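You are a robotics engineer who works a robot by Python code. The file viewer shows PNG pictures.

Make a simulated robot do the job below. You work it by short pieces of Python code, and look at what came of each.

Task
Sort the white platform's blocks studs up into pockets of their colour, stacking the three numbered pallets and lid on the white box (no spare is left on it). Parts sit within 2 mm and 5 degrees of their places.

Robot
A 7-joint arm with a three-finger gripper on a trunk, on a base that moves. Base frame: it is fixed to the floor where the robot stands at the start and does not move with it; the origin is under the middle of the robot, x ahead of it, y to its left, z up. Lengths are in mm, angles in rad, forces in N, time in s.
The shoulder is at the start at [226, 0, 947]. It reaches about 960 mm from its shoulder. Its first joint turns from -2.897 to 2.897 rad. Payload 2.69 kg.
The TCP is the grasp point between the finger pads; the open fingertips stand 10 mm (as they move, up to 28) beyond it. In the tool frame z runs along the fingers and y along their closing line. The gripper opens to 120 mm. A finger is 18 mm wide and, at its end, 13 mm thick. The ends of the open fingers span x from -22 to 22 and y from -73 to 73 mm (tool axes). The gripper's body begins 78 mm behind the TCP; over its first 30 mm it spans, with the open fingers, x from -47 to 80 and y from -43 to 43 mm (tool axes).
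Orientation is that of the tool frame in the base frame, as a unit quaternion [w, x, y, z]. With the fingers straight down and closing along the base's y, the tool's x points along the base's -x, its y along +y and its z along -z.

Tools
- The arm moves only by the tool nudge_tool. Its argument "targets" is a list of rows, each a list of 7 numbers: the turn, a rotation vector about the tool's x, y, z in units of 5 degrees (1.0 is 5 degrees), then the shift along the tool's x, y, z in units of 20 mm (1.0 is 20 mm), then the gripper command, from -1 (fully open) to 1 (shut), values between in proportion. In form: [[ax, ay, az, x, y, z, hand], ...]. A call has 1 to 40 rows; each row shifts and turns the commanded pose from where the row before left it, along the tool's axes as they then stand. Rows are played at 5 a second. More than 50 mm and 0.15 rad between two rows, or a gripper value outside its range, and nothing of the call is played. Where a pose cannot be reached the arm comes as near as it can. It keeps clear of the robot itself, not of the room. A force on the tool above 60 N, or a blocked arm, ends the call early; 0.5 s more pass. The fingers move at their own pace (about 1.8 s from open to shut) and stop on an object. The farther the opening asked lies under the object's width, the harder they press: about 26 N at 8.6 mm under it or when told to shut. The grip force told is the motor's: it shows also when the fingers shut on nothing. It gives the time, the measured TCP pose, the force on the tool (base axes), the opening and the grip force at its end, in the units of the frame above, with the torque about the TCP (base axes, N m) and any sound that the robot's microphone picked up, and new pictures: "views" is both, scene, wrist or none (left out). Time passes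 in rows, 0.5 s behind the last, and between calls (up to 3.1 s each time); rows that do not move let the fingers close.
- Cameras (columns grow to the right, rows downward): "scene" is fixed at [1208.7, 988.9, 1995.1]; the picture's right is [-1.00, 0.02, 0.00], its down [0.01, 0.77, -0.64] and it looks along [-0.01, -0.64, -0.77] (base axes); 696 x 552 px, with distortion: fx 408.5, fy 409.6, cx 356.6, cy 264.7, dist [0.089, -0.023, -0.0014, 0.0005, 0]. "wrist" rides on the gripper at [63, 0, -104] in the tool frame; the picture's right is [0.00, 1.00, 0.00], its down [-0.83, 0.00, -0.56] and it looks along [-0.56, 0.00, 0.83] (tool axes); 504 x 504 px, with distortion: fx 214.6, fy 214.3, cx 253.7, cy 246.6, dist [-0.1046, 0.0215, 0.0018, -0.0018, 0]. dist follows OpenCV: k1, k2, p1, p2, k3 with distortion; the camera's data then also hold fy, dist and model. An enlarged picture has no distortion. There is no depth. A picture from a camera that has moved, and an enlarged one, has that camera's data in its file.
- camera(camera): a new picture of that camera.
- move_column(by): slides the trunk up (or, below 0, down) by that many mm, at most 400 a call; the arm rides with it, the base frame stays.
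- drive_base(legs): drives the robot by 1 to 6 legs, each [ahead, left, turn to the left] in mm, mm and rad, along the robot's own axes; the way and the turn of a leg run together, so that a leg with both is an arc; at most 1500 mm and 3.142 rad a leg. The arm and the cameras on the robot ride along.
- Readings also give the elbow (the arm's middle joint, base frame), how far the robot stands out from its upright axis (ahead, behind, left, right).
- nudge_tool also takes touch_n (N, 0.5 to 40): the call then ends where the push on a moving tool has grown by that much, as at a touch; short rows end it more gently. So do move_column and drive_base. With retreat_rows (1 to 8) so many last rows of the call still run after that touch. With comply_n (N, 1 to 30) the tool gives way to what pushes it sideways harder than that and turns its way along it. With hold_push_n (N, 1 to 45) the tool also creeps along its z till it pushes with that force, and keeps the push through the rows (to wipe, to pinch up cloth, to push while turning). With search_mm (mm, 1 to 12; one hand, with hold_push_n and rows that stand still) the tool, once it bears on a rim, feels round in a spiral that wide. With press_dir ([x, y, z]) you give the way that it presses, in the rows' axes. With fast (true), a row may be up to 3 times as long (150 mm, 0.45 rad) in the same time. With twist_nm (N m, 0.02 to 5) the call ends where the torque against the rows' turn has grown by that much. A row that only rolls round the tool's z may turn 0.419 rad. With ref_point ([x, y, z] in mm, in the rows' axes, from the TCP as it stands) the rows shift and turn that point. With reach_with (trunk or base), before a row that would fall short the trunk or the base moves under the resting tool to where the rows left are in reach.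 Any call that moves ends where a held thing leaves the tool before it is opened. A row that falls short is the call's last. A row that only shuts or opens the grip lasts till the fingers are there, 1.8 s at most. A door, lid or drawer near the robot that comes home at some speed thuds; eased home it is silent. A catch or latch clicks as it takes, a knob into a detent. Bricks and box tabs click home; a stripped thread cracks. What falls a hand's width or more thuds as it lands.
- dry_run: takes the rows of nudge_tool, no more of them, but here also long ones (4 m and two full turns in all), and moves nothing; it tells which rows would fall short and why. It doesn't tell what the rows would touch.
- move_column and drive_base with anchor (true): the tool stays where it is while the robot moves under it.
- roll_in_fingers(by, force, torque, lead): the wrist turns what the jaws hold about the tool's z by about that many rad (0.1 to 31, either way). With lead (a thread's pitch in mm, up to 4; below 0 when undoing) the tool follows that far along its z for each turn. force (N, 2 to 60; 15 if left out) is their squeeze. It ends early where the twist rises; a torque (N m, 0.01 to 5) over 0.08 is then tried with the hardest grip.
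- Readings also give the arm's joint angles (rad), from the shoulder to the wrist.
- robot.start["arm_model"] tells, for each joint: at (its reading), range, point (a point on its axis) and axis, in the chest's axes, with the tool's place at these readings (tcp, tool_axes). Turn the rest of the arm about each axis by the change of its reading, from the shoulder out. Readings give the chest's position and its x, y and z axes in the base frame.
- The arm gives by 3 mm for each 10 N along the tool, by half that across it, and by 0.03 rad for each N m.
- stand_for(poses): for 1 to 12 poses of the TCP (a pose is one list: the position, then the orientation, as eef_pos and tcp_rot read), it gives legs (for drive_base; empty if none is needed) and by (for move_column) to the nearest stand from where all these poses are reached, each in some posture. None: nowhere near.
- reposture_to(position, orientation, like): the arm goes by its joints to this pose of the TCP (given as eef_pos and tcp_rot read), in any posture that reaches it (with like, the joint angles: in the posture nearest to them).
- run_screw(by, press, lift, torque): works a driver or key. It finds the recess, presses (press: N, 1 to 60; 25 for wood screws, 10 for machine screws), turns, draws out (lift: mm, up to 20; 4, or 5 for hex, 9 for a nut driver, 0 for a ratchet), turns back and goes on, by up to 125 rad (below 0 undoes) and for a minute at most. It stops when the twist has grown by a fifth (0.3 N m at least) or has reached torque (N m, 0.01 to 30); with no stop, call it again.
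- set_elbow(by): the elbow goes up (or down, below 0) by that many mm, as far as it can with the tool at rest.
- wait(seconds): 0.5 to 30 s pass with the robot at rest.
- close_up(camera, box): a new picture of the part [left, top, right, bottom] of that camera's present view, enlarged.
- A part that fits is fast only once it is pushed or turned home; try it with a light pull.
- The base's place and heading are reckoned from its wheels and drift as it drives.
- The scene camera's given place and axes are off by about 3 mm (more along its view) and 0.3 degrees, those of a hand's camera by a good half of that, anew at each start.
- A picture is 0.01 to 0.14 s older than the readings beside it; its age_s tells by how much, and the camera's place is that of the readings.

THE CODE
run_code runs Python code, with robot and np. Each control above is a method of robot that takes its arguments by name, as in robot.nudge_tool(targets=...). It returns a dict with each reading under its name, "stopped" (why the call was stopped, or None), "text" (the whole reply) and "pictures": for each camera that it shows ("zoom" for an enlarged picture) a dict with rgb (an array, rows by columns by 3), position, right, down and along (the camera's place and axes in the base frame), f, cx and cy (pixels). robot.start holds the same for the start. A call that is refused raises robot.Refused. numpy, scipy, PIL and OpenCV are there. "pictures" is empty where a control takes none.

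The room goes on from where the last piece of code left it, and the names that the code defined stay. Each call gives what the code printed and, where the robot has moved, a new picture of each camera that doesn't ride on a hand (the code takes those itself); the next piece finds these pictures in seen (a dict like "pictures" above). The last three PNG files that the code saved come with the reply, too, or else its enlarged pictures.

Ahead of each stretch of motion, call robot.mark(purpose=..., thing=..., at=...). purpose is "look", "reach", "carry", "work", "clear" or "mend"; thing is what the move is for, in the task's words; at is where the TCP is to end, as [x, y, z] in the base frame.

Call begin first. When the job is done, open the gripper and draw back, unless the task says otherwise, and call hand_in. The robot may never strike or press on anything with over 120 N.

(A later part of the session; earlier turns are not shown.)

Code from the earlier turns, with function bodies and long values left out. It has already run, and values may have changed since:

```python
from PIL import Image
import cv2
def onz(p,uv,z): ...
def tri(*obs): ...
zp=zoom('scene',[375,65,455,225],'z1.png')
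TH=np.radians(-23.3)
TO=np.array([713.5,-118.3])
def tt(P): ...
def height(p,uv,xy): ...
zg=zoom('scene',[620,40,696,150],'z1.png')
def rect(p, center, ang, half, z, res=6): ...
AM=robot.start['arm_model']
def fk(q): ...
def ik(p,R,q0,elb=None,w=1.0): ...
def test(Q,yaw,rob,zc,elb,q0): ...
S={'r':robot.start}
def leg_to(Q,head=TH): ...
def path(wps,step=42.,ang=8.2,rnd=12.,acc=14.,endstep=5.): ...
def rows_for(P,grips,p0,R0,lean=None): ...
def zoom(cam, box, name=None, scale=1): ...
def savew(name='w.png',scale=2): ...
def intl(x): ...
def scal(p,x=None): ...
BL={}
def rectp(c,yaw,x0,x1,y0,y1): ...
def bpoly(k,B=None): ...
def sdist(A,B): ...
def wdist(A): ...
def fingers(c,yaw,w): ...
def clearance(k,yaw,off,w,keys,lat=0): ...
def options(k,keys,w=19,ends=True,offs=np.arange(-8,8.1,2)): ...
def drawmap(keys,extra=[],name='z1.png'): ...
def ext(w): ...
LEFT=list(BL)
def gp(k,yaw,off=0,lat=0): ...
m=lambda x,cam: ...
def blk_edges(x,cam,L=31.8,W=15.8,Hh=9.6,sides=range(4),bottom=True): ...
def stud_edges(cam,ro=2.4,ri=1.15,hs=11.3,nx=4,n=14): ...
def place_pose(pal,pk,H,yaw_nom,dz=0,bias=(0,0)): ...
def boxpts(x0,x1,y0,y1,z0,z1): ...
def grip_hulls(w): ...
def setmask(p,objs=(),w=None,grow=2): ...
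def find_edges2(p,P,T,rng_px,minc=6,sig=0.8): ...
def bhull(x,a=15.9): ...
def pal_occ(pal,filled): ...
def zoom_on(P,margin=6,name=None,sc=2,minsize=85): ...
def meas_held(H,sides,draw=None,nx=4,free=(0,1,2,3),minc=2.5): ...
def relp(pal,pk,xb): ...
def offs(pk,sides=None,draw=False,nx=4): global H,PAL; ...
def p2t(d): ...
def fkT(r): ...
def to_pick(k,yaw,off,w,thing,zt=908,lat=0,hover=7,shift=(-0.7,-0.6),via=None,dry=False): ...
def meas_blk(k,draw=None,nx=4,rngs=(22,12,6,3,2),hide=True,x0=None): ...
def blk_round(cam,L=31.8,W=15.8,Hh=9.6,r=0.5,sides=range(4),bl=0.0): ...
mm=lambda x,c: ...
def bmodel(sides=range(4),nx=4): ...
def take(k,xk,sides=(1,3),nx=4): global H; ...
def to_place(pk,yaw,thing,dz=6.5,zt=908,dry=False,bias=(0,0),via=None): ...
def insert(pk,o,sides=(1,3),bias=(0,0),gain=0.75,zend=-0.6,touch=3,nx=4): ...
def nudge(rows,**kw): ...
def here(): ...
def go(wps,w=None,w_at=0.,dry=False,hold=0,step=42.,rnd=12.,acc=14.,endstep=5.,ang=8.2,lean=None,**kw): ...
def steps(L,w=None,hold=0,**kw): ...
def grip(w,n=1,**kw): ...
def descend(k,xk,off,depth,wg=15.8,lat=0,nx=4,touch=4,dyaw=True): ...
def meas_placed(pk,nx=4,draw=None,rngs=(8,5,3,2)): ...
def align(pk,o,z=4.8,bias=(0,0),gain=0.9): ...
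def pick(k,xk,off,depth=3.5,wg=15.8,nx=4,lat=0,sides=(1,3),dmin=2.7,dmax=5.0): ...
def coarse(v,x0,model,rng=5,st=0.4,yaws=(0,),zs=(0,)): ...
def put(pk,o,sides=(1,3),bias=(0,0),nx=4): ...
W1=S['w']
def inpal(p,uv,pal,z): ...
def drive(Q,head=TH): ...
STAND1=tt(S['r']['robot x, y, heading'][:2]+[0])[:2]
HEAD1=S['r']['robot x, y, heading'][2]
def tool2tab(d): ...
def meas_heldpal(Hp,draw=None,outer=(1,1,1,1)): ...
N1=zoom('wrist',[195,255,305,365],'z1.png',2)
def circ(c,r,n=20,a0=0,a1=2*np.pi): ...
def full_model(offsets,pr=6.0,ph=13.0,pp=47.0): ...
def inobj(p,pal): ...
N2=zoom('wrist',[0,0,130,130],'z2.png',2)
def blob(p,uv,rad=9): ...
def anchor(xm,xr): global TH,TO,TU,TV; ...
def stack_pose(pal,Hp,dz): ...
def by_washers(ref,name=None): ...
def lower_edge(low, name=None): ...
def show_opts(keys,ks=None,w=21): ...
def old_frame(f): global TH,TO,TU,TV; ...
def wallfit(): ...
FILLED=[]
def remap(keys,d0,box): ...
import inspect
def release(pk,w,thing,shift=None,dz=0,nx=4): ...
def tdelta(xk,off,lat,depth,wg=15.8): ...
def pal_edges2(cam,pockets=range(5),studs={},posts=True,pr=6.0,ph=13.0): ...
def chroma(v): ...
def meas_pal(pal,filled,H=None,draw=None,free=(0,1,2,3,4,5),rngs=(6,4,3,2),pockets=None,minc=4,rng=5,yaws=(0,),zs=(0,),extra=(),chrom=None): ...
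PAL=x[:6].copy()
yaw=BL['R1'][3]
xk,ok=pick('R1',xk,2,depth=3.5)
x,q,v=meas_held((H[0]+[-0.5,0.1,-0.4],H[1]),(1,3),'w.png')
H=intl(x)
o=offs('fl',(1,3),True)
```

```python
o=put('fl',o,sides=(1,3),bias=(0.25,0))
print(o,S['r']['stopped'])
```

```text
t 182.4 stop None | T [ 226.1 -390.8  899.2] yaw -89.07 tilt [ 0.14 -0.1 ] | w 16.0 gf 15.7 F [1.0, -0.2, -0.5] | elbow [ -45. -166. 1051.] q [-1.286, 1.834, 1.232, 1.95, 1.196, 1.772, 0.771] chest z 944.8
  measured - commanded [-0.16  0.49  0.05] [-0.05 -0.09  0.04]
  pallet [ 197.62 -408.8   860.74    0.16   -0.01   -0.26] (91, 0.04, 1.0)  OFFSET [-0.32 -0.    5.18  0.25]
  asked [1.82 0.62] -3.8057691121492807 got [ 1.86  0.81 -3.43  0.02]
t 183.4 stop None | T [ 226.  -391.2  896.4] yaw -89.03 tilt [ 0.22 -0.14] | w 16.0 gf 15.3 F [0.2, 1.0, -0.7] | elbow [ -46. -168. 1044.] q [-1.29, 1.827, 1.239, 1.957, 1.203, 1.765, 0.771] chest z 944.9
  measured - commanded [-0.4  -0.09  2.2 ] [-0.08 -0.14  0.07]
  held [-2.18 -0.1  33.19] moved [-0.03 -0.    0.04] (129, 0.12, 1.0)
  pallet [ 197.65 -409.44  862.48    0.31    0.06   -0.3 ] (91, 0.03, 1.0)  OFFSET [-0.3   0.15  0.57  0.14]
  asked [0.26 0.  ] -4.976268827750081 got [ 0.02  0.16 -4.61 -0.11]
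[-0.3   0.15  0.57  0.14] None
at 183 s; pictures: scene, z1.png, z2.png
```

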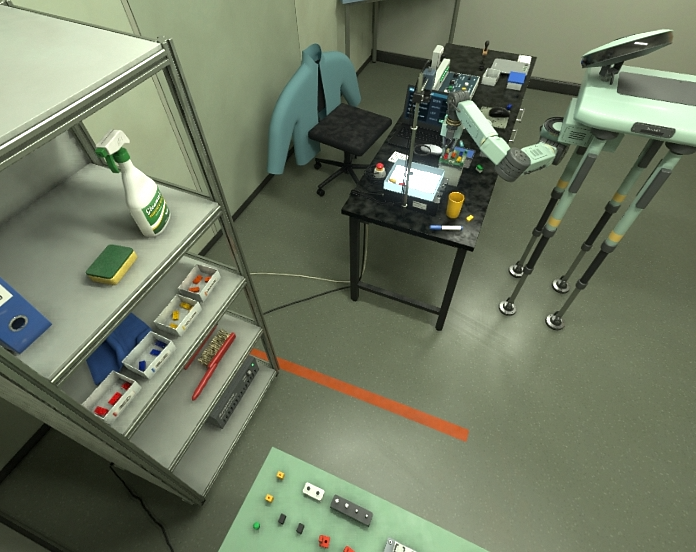

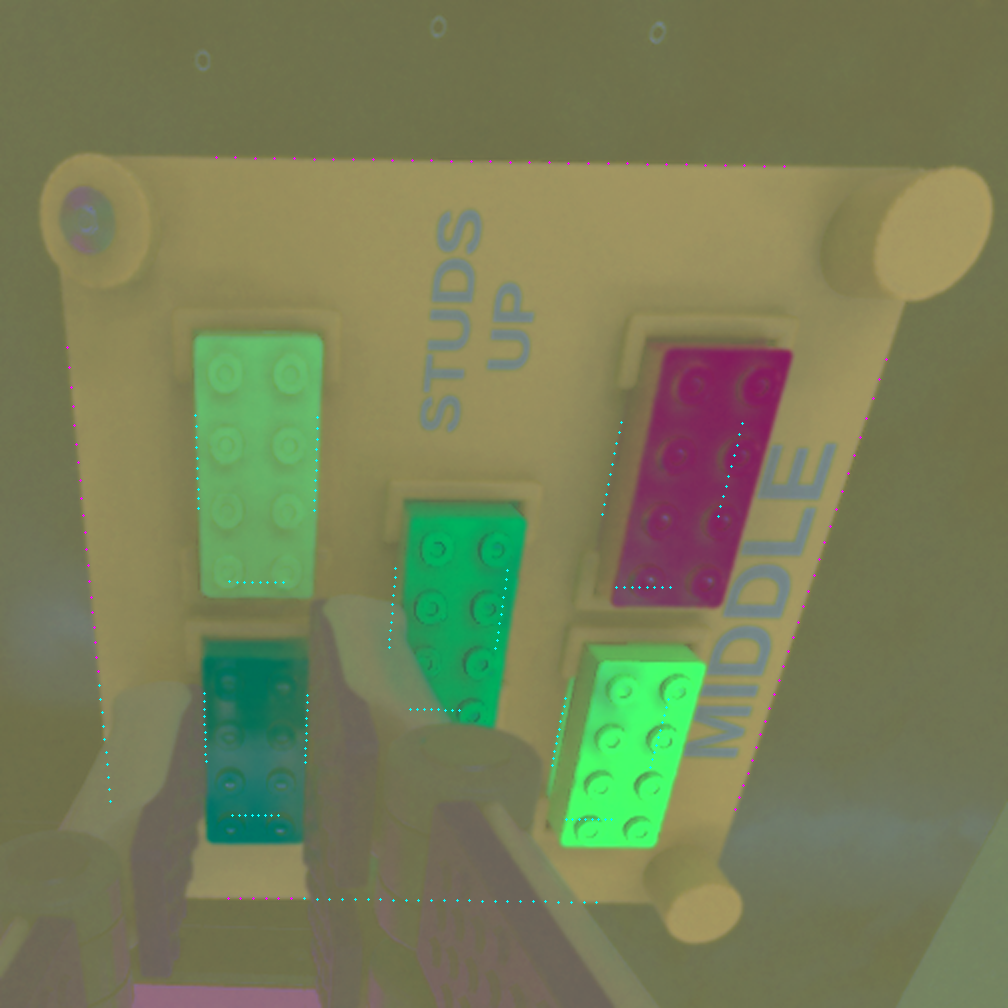

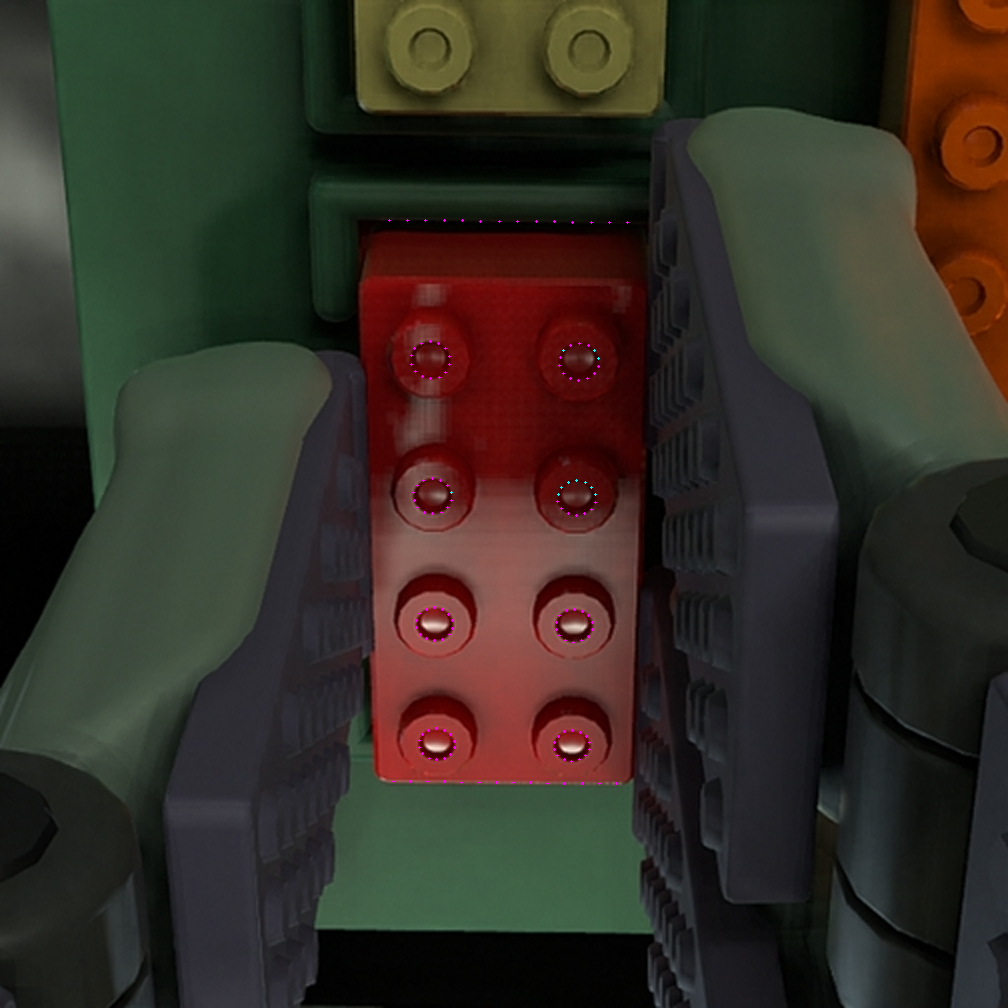

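```python
release('fl',19.2,'red block',shift=(0.6,0))
z=zoom('scene',[400,40,540,180],'z1.png',2)
savew()
print(TH,TO,STAND1,HEAD1)
print(S['r']['text'])
```

```text
t 184.1 stop None | T [ 226.8 -390.1  894. ] yaw -89.03 tilt [ 0.28 -0.03] | w 19.2 gf 0.0 F [0.2, -0.2, 0.3] | elbow [ -46. -168. 1044.] q [-1.288, 1.827, 1.241, 1.955, 1.206, 1.765, 0.771] chest z 944.8
  measured - commanded [-0.08  1.03 -0.84] [ 0.05 -0.16  0.04]
   fr [-0.34 -0.01  0.    0.15] (112, 0.08, 1.0)
   c [-0.3   0.41  0.    0.43] (60, 0.12, 1.0)
   nr [ 0.12  0.62 -0.   -1.03] (50, 0.4, 0.92)
   nl [ 0.4  -0.39 -0.    0.11] (45, 0.3, 0.98)
   fl [-0.09 -0.31  0.    0.17] (54, 0.33, 0.96)
-0.39531707557671564 [ 697.47 -111.11] [-438.78 -469.23] -0.411
time: 184.1
eef_pos: [757.6, -557.8, 894.2]
tcp_rot: [0.002, -0.561, 0.828, -0.002]
contact_force: [0.2, -0.2, 0.3]
torque: [-0.01, 0.01, -0.02]
width: 19.2
gripper_force: 0.0
joint angles: [-1.288, 1.827, 1.241, 1.955, 1.206, 1.765, 0.771]
elbow: [590.3, -248.8, 1044.0]
joints allow a turn about the tool's z of: [2.269, -1.222]
trunk travel left (down, up): [-522.0, 92.0]
robot x, y, heading: [137.0, -391.0, -0.431]
stands out: [686.0, 306.0, 394.0, 306.0]
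chest position: [250.1, -445.1, 944.8]
chest axes: [[0.9084, -0.4181, 0.0], [0.4181, 0.9084, 0.0], [0.0, 0.0, 1.0]]
at 184 s; pictures: scene, z2.png, z1.png, w.png
```

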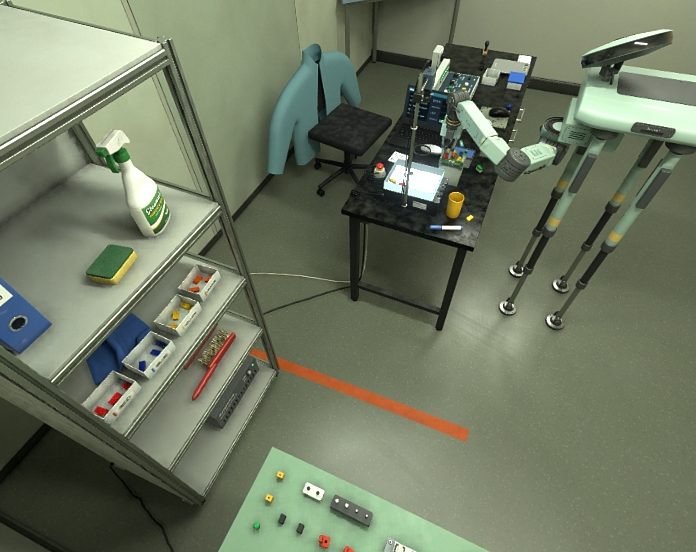

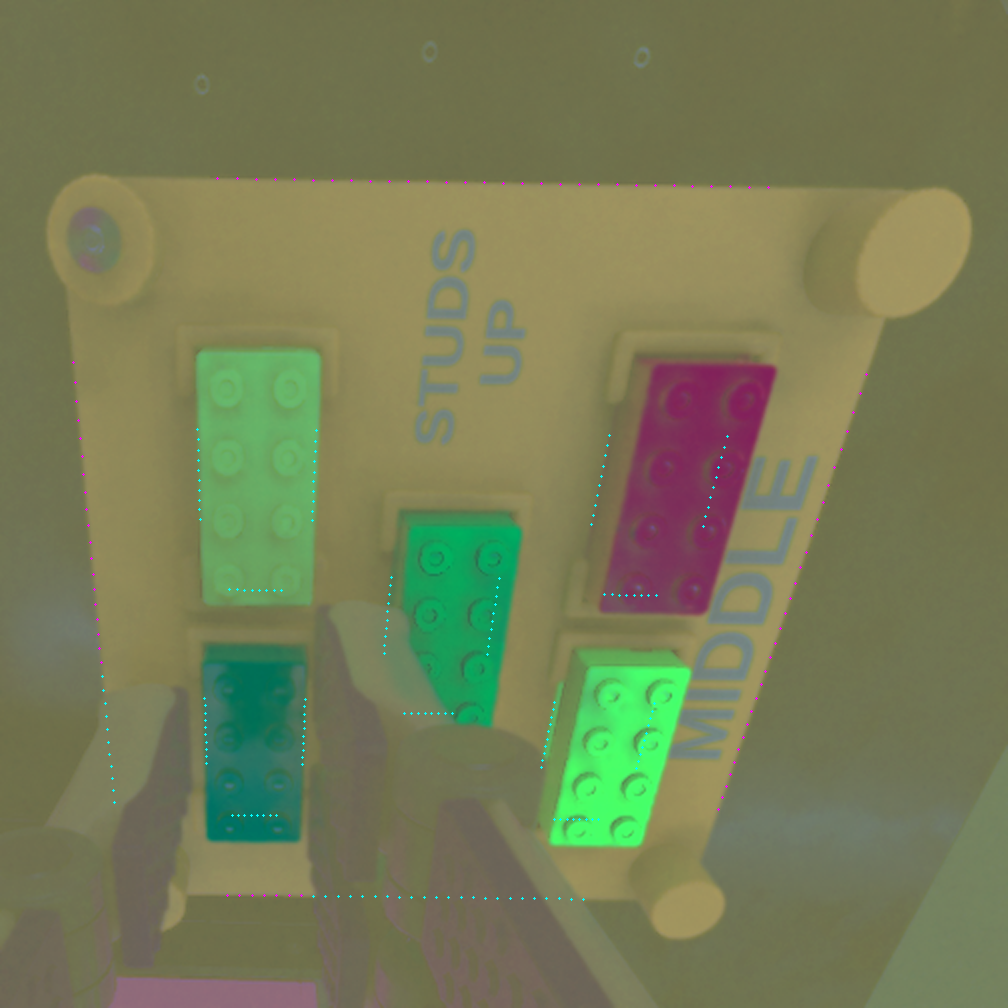

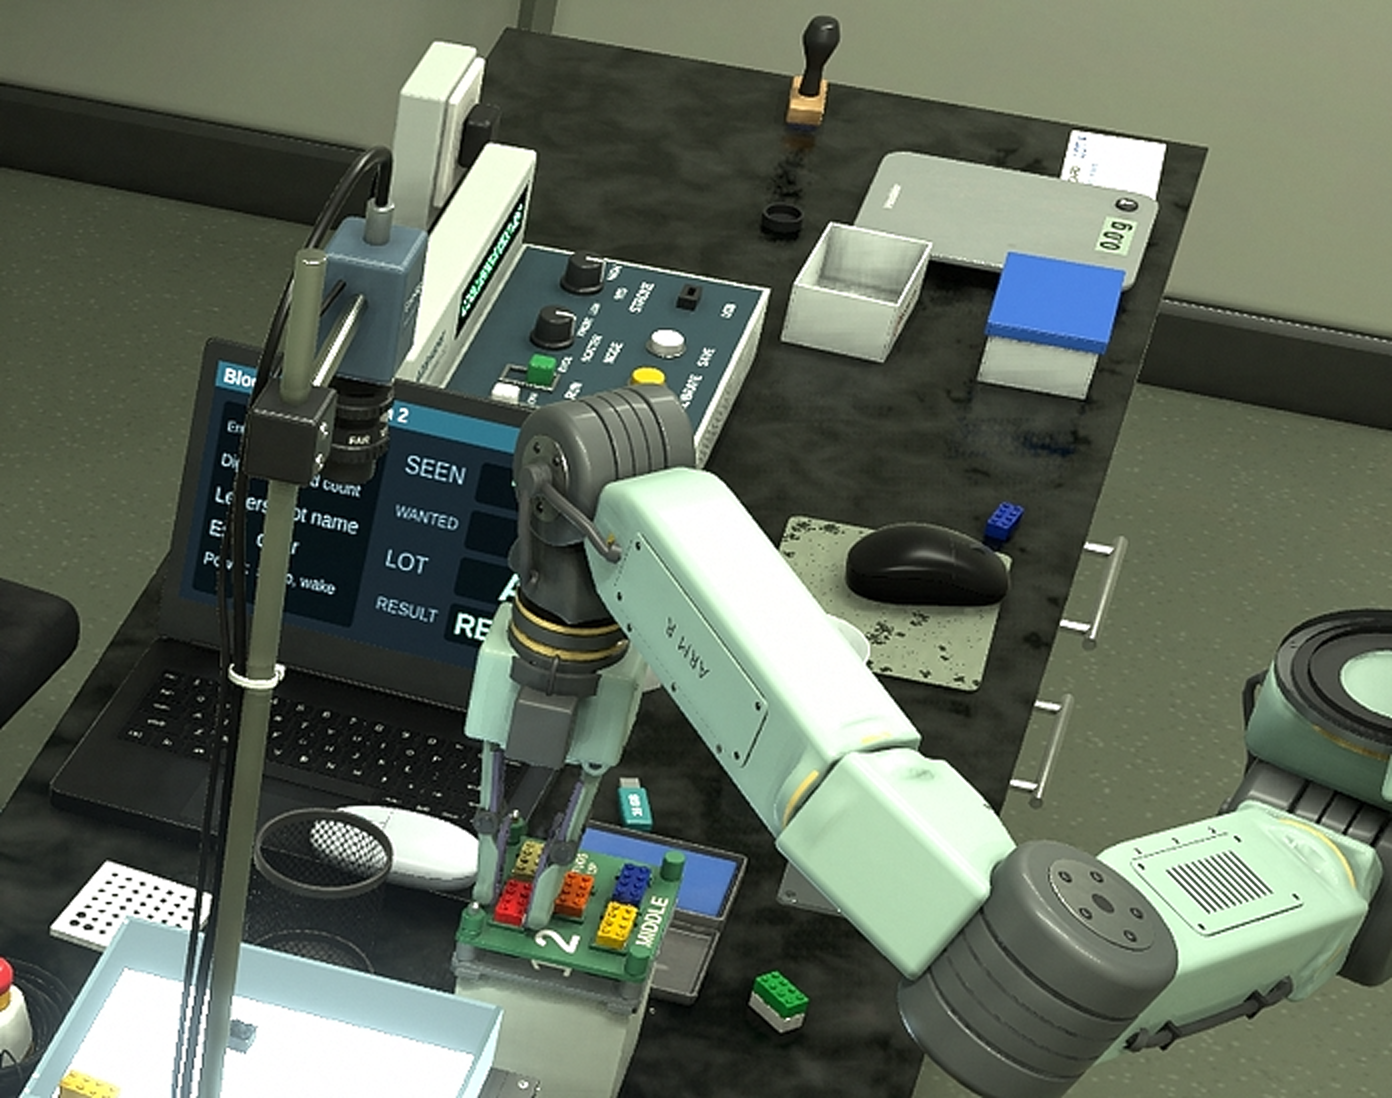

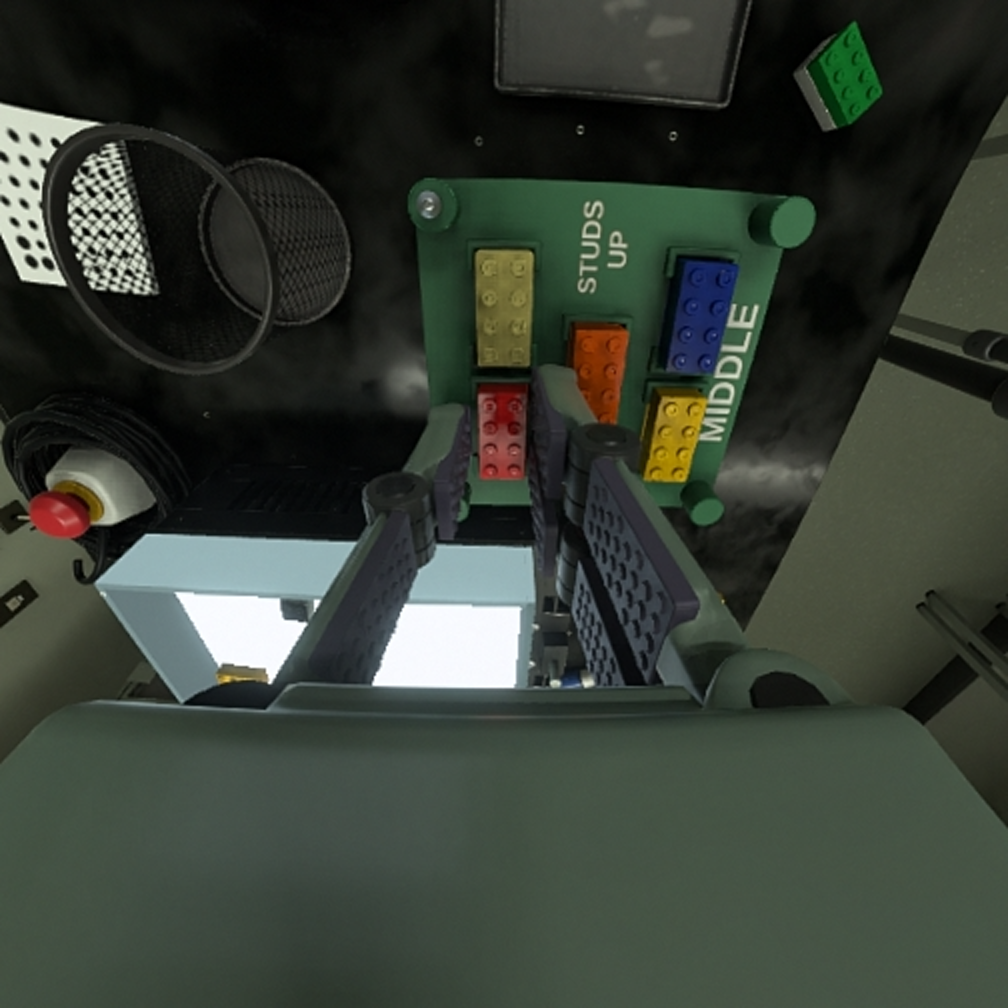

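```python
import os
for n,a in list(globals().items()):
    if isinstance(a,dict) and 'rgb' in a: print(n,a['rgb'].shape,np.round(tt(a['position'])),np.round(a['f']),np.round(np.array(a['along']),2))
print([f for f in os.listdir('.') if f.endswith('.png')][:80])
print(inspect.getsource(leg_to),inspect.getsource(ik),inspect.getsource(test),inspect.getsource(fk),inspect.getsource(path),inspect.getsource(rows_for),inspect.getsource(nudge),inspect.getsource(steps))
```

```text
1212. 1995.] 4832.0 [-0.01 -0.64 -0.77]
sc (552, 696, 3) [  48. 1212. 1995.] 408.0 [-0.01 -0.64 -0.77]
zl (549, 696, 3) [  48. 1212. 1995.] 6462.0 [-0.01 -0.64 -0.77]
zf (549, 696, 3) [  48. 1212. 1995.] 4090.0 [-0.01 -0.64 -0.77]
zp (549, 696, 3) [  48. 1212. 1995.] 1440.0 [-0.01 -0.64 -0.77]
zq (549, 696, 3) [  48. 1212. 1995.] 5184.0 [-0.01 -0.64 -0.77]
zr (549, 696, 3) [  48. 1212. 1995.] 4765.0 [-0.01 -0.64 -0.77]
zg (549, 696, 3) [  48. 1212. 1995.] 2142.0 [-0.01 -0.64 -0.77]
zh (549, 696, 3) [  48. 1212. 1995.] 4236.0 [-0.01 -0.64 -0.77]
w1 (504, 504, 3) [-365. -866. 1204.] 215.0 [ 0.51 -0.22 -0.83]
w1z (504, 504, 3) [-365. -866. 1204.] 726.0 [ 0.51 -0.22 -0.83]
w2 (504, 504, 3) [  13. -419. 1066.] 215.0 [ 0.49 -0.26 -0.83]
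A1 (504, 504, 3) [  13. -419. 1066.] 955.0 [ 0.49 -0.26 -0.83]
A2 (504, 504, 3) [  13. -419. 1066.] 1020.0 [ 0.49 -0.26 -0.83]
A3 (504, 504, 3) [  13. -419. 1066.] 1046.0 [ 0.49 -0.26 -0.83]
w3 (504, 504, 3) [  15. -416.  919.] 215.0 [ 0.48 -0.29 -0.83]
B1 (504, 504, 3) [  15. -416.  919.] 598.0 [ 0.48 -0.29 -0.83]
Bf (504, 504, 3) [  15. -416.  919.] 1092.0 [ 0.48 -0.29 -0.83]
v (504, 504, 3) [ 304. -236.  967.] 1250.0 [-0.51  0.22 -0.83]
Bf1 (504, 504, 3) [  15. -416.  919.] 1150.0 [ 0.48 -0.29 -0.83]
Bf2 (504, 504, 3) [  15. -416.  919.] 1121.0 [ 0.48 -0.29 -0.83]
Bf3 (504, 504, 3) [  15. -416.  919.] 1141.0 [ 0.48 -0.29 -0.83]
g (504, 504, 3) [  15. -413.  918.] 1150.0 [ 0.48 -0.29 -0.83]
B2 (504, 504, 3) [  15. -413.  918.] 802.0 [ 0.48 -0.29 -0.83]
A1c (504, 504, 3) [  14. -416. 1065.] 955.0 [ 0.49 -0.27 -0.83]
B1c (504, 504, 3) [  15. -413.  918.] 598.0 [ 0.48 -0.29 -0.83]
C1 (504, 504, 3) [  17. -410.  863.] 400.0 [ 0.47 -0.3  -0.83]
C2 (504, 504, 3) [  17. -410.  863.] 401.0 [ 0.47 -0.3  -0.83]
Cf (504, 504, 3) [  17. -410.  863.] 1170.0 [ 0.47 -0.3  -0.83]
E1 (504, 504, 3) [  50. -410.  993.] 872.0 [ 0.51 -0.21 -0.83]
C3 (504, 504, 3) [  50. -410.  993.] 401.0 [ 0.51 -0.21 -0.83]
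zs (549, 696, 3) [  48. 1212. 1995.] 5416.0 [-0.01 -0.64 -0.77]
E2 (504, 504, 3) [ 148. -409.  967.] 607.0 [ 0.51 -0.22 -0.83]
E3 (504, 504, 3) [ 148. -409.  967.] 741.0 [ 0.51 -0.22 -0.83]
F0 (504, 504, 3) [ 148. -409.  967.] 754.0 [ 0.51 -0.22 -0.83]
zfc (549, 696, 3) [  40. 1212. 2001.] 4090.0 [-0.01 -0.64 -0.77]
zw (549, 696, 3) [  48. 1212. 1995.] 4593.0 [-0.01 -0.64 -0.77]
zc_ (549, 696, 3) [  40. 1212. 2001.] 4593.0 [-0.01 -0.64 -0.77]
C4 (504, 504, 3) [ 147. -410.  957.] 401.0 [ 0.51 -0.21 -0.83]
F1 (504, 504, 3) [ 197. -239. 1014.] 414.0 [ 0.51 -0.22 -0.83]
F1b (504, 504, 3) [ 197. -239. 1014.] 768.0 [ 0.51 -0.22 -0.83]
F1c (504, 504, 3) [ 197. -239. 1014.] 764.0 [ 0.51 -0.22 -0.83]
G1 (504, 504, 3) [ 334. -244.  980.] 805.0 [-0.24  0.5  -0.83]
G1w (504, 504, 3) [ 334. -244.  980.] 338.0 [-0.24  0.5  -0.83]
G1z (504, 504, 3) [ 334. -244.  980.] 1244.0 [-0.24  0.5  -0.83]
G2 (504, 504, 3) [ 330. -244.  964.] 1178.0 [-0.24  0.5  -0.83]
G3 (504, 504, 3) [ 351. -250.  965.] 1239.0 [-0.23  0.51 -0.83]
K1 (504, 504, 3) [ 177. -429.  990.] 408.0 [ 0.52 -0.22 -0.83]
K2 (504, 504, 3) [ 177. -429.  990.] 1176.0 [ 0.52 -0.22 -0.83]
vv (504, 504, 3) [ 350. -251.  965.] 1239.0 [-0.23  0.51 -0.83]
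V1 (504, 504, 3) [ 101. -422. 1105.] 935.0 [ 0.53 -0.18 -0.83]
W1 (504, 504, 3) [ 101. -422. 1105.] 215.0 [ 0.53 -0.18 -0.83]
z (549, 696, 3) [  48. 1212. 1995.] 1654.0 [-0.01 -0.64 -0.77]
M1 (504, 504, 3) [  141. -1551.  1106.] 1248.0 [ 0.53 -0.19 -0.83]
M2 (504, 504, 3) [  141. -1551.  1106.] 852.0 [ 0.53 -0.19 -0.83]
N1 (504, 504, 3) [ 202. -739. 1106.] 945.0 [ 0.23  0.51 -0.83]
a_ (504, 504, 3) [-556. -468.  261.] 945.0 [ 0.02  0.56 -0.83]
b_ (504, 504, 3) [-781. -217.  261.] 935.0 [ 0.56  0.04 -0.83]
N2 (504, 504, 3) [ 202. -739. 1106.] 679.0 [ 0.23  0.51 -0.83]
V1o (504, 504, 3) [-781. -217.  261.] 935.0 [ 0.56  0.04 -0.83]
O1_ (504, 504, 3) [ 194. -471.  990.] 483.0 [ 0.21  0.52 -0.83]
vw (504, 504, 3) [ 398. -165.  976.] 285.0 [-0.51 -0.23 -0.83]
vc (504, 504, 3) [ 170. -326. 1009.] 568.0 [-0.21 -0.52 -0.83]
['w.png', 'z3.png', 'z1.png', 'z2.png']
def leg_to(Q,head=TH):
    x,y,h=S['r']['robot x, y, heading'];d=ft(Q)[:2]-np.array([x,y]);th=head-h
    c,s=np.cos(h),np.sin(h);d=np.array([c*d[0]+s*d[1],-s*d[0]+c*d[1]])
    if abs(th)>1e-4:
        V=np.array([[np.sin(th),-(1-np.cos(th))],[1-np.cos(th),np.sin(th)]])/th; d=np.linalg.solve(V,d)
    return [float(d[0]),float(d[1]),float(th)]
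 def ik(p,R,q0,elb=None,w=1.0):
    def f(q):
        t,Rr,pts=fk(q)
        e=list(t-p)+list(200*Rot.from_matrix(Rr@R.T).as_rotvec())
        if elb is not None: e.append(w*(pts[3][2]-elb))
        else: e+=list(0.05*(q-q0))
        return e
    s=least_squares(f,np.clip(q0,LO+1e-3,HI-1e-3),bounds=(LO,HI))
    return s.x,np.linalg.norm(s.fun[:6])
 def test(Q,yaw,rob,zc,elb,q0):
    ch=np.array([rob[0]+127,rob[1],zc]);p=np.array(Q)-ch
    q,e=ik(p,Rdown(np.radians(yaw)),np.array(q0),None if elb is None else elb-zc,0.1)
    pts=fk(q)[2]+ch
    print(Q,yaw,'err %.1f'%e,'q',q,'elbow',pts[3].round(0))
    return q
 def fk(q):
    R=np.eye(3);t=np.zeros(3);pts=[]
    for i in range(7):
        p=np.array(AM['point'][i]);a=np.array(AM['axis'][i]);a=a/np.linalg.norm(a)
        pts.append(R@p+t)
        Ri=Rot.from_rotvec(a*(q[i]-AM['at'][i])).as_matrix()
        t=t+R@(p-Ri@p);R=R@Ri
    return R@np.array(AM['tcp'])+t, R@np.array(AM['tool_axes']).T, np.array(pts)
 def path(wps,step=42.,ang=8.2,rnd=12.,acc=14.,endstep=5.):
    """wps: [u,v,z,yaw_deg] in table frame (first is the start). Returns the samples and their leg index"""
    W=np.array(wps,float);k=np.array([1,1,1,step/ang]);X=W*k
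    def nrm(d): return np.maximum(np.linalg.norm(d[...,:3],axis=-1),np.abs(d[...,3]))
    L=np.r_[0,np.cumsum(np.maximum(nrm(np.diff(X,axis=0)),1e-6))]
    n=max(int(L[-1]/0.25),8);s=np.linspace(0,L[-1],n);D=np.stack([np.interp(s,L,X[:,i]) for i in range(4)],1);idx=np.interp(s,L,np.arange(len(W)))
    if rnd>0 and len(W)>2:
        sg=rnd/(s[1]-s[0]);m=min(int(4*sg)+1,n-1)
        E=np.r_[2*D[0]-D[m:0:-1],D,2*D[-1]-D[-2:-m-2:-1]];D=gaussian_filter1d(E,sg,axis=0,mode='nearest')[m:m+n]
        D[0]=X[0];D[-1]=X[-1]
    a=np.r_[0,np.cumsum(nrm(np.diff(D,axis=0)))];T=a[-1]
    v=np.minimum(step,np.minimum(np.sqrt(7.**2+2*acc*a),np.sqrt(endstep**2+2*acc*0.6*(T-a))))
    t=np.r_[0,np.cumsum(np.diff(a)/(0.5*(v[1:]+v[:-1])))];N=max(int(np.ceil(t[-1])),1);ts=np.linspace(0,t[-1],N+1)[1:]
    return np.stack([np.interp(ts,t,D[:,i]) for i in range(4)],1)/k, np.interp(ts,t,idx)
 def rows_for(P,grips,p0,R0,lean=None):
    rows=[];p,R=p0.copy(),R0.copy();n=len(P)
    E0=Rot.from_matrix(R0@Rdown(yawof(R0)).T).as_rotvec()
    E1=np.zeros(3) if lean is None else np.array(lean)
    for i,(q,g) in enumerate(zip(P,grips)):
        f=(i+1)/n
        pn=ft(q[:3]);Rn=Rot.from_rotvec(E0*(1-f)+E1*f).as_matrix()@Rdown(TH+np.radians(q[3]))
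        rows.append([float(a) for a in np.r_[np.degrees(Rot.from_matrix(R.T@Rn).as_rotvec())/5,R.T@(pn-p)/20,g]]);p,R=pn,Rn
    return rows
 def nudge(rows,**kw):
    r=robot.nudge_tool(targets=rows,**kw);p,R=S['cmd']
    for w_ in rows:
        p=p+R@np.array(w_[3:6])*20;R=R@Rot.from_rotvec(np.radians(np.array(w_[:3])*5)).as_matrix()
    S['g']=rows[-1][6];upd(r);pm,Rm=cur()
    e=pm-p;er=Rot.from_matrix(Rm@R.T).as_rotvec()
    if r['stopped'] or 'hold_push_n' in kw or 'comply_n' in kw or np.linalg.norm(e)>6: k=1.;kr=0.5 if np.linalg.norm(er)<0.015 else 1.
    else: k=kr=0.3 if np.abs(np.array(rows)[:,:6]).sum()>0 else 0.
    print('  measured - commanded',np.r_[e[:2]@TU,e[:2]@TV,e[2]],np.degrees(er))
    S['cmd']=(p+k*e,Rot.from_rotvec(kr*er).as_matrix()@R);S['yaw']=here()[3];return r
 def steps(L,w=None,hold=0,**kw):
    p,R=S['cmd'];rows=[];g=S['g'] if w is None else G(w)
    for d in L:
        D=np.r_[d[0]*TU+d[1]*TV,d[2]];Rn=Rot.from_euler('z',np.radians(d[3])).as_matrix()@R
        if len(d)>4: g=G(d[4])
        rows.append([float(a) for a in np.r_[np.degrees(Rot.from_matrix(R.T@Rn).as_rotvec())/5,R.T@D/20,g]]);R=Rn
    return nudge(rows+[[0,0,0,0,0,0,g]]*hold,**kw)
at 184 s; pictures: none, as the robot has not moved
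```

```python
for n,p in (('z1.png',N1),('z2.png',N2)):
    Image.fromarray(cv2.resize(p['rgb'],None,fx=2,fy=2,interpolation=cv2.INTER_CUBIC)).save(n)
Image.fromarray(cv2.resize(W1['rgb'],None,fx=2,fy=2,interpolation=cv2.INTER_CUBIC)).save('w.png')
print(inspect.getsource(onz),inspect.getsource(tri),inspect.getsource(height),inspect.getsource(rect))
print(AM)
```

```text
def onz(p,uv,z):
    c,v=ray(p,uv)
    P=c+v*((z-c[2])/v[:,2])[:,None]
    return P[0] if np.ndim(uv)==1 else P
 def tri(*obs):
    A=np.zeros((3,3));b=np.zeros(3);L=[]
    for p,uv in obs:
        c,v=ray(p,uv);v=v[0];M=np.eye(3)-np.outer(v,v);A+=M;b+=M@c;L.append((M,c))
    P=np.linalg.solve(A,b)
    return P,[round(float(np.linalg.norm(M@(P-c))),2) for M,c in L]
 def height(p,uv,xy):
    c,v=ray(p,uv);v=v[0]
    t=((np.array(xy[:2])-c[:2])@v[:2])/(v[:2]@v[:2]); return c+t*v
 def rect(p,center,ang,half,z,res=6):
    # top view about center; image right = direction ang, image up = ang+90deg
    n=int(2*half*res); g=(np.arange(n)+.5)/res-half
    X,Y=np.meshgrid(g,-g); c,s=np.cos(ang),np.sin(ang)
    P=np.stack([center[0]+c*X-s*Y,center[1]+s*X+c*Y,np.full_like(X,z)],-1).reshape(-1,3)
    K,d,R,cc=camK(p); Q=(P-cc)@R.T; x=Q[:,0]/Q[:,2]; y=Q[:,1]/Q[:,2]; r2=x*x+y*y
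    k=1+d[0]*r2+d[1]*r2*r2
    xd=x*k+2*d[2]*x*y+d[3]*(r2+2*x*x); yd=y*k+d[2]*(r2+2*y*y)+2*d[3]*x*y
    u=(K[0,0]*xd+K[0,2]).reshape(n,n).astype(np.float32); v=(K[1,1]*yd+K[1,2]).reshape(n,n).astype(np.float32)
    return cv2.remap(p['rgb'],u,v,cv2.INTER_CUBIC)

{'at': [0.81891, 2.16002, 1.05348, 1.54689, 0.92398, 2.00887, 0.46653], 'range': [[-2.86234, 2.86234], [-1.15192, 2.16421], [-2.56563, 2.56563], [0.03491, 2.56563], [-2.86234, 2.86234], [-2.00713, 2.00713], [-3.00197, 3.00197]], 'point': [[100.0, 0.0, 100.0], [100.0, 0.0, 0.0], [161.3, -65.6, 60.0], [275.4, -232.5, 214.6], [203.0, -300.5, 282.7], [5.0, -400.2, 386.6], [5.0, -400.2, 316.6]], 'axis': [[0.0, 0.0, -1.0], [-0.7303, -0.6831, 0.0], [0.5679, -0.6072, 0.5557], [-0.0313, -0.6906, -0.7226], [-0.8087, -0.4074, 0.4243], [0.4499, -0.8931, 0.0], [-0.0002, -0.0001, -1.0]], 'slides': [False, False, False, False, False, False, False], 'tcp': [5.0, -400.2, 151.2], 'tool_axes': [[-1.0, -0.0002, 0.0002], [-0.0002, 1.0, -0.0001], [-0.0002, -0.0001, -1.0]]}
at 184 s; pictures: z1.png, z2.png, w.png
```

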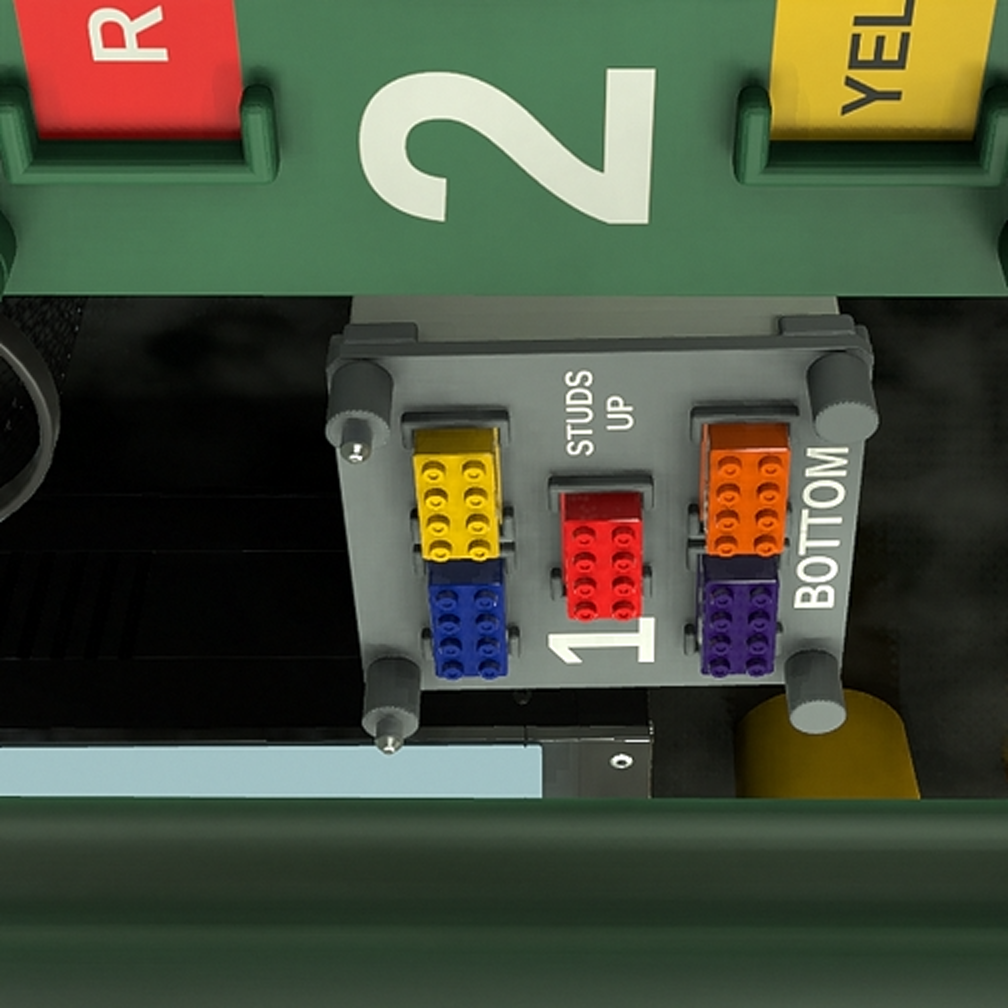

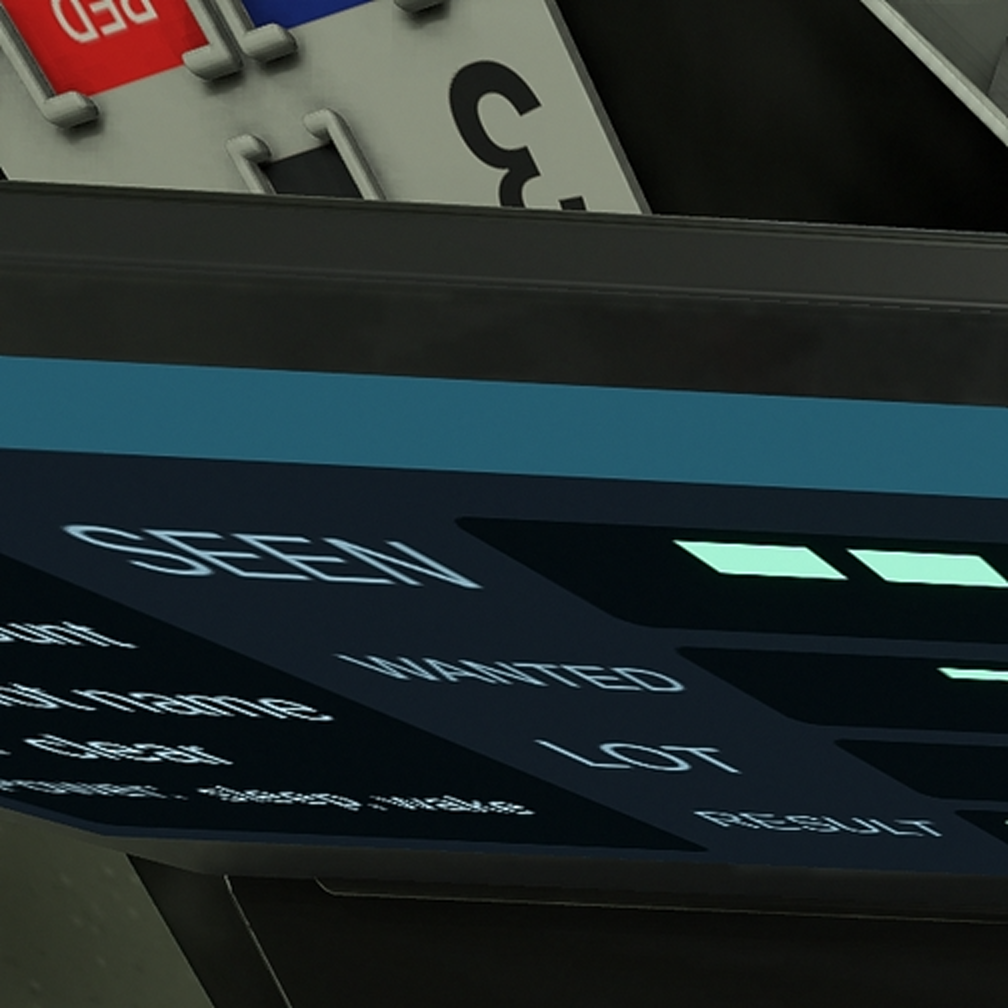

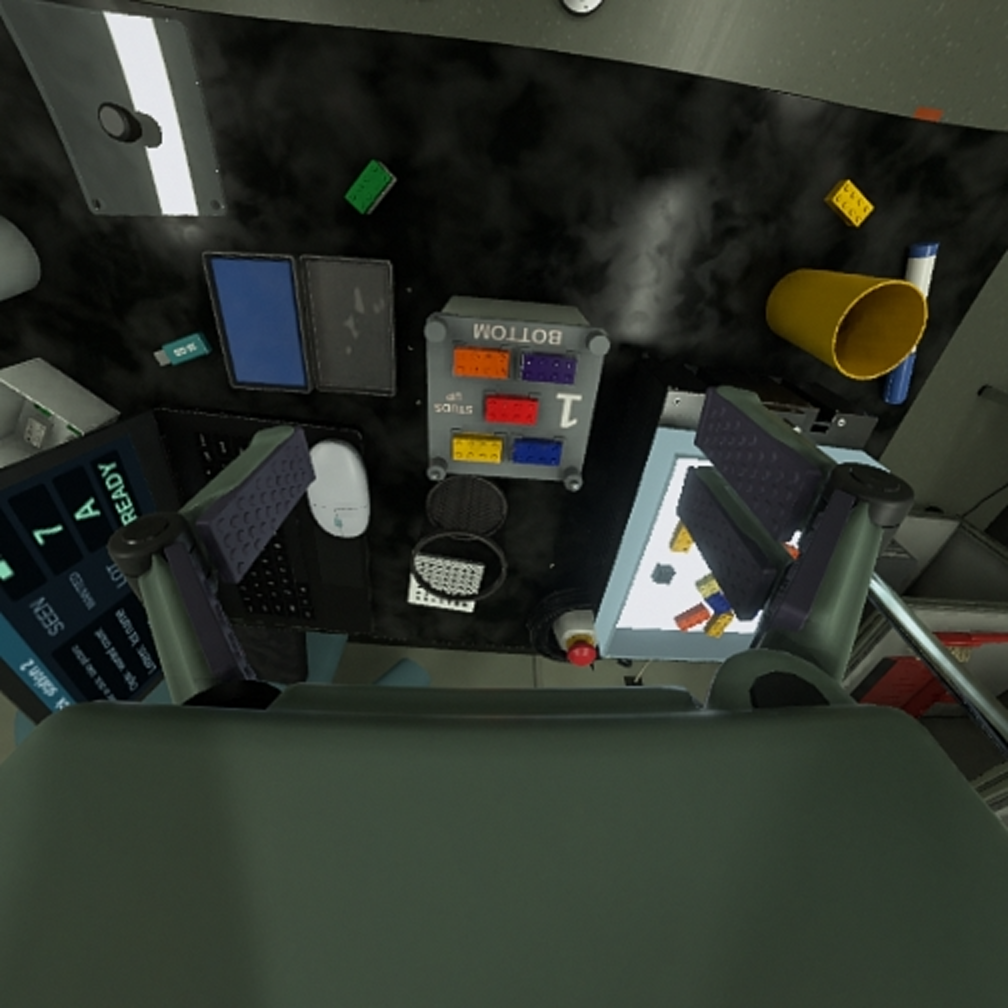

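```python
ZL=zoom('scene',[392,76,472,156],'z1.png',2)
Image.fromarray(cv2.resize(zp['rgb'],None,fx=2,fy=2,interpolation=cv2.INTER_CUBIC)).save('z2.png')
Image.fromarray(cv2.resize(zg['rgb'],None,fx=2,fy=2,interpolation=cv2.INTER_CUBIC)).save('z3.png')
```

```text
at 184 s; pictures: z1.png, z2.png, z3.png
```

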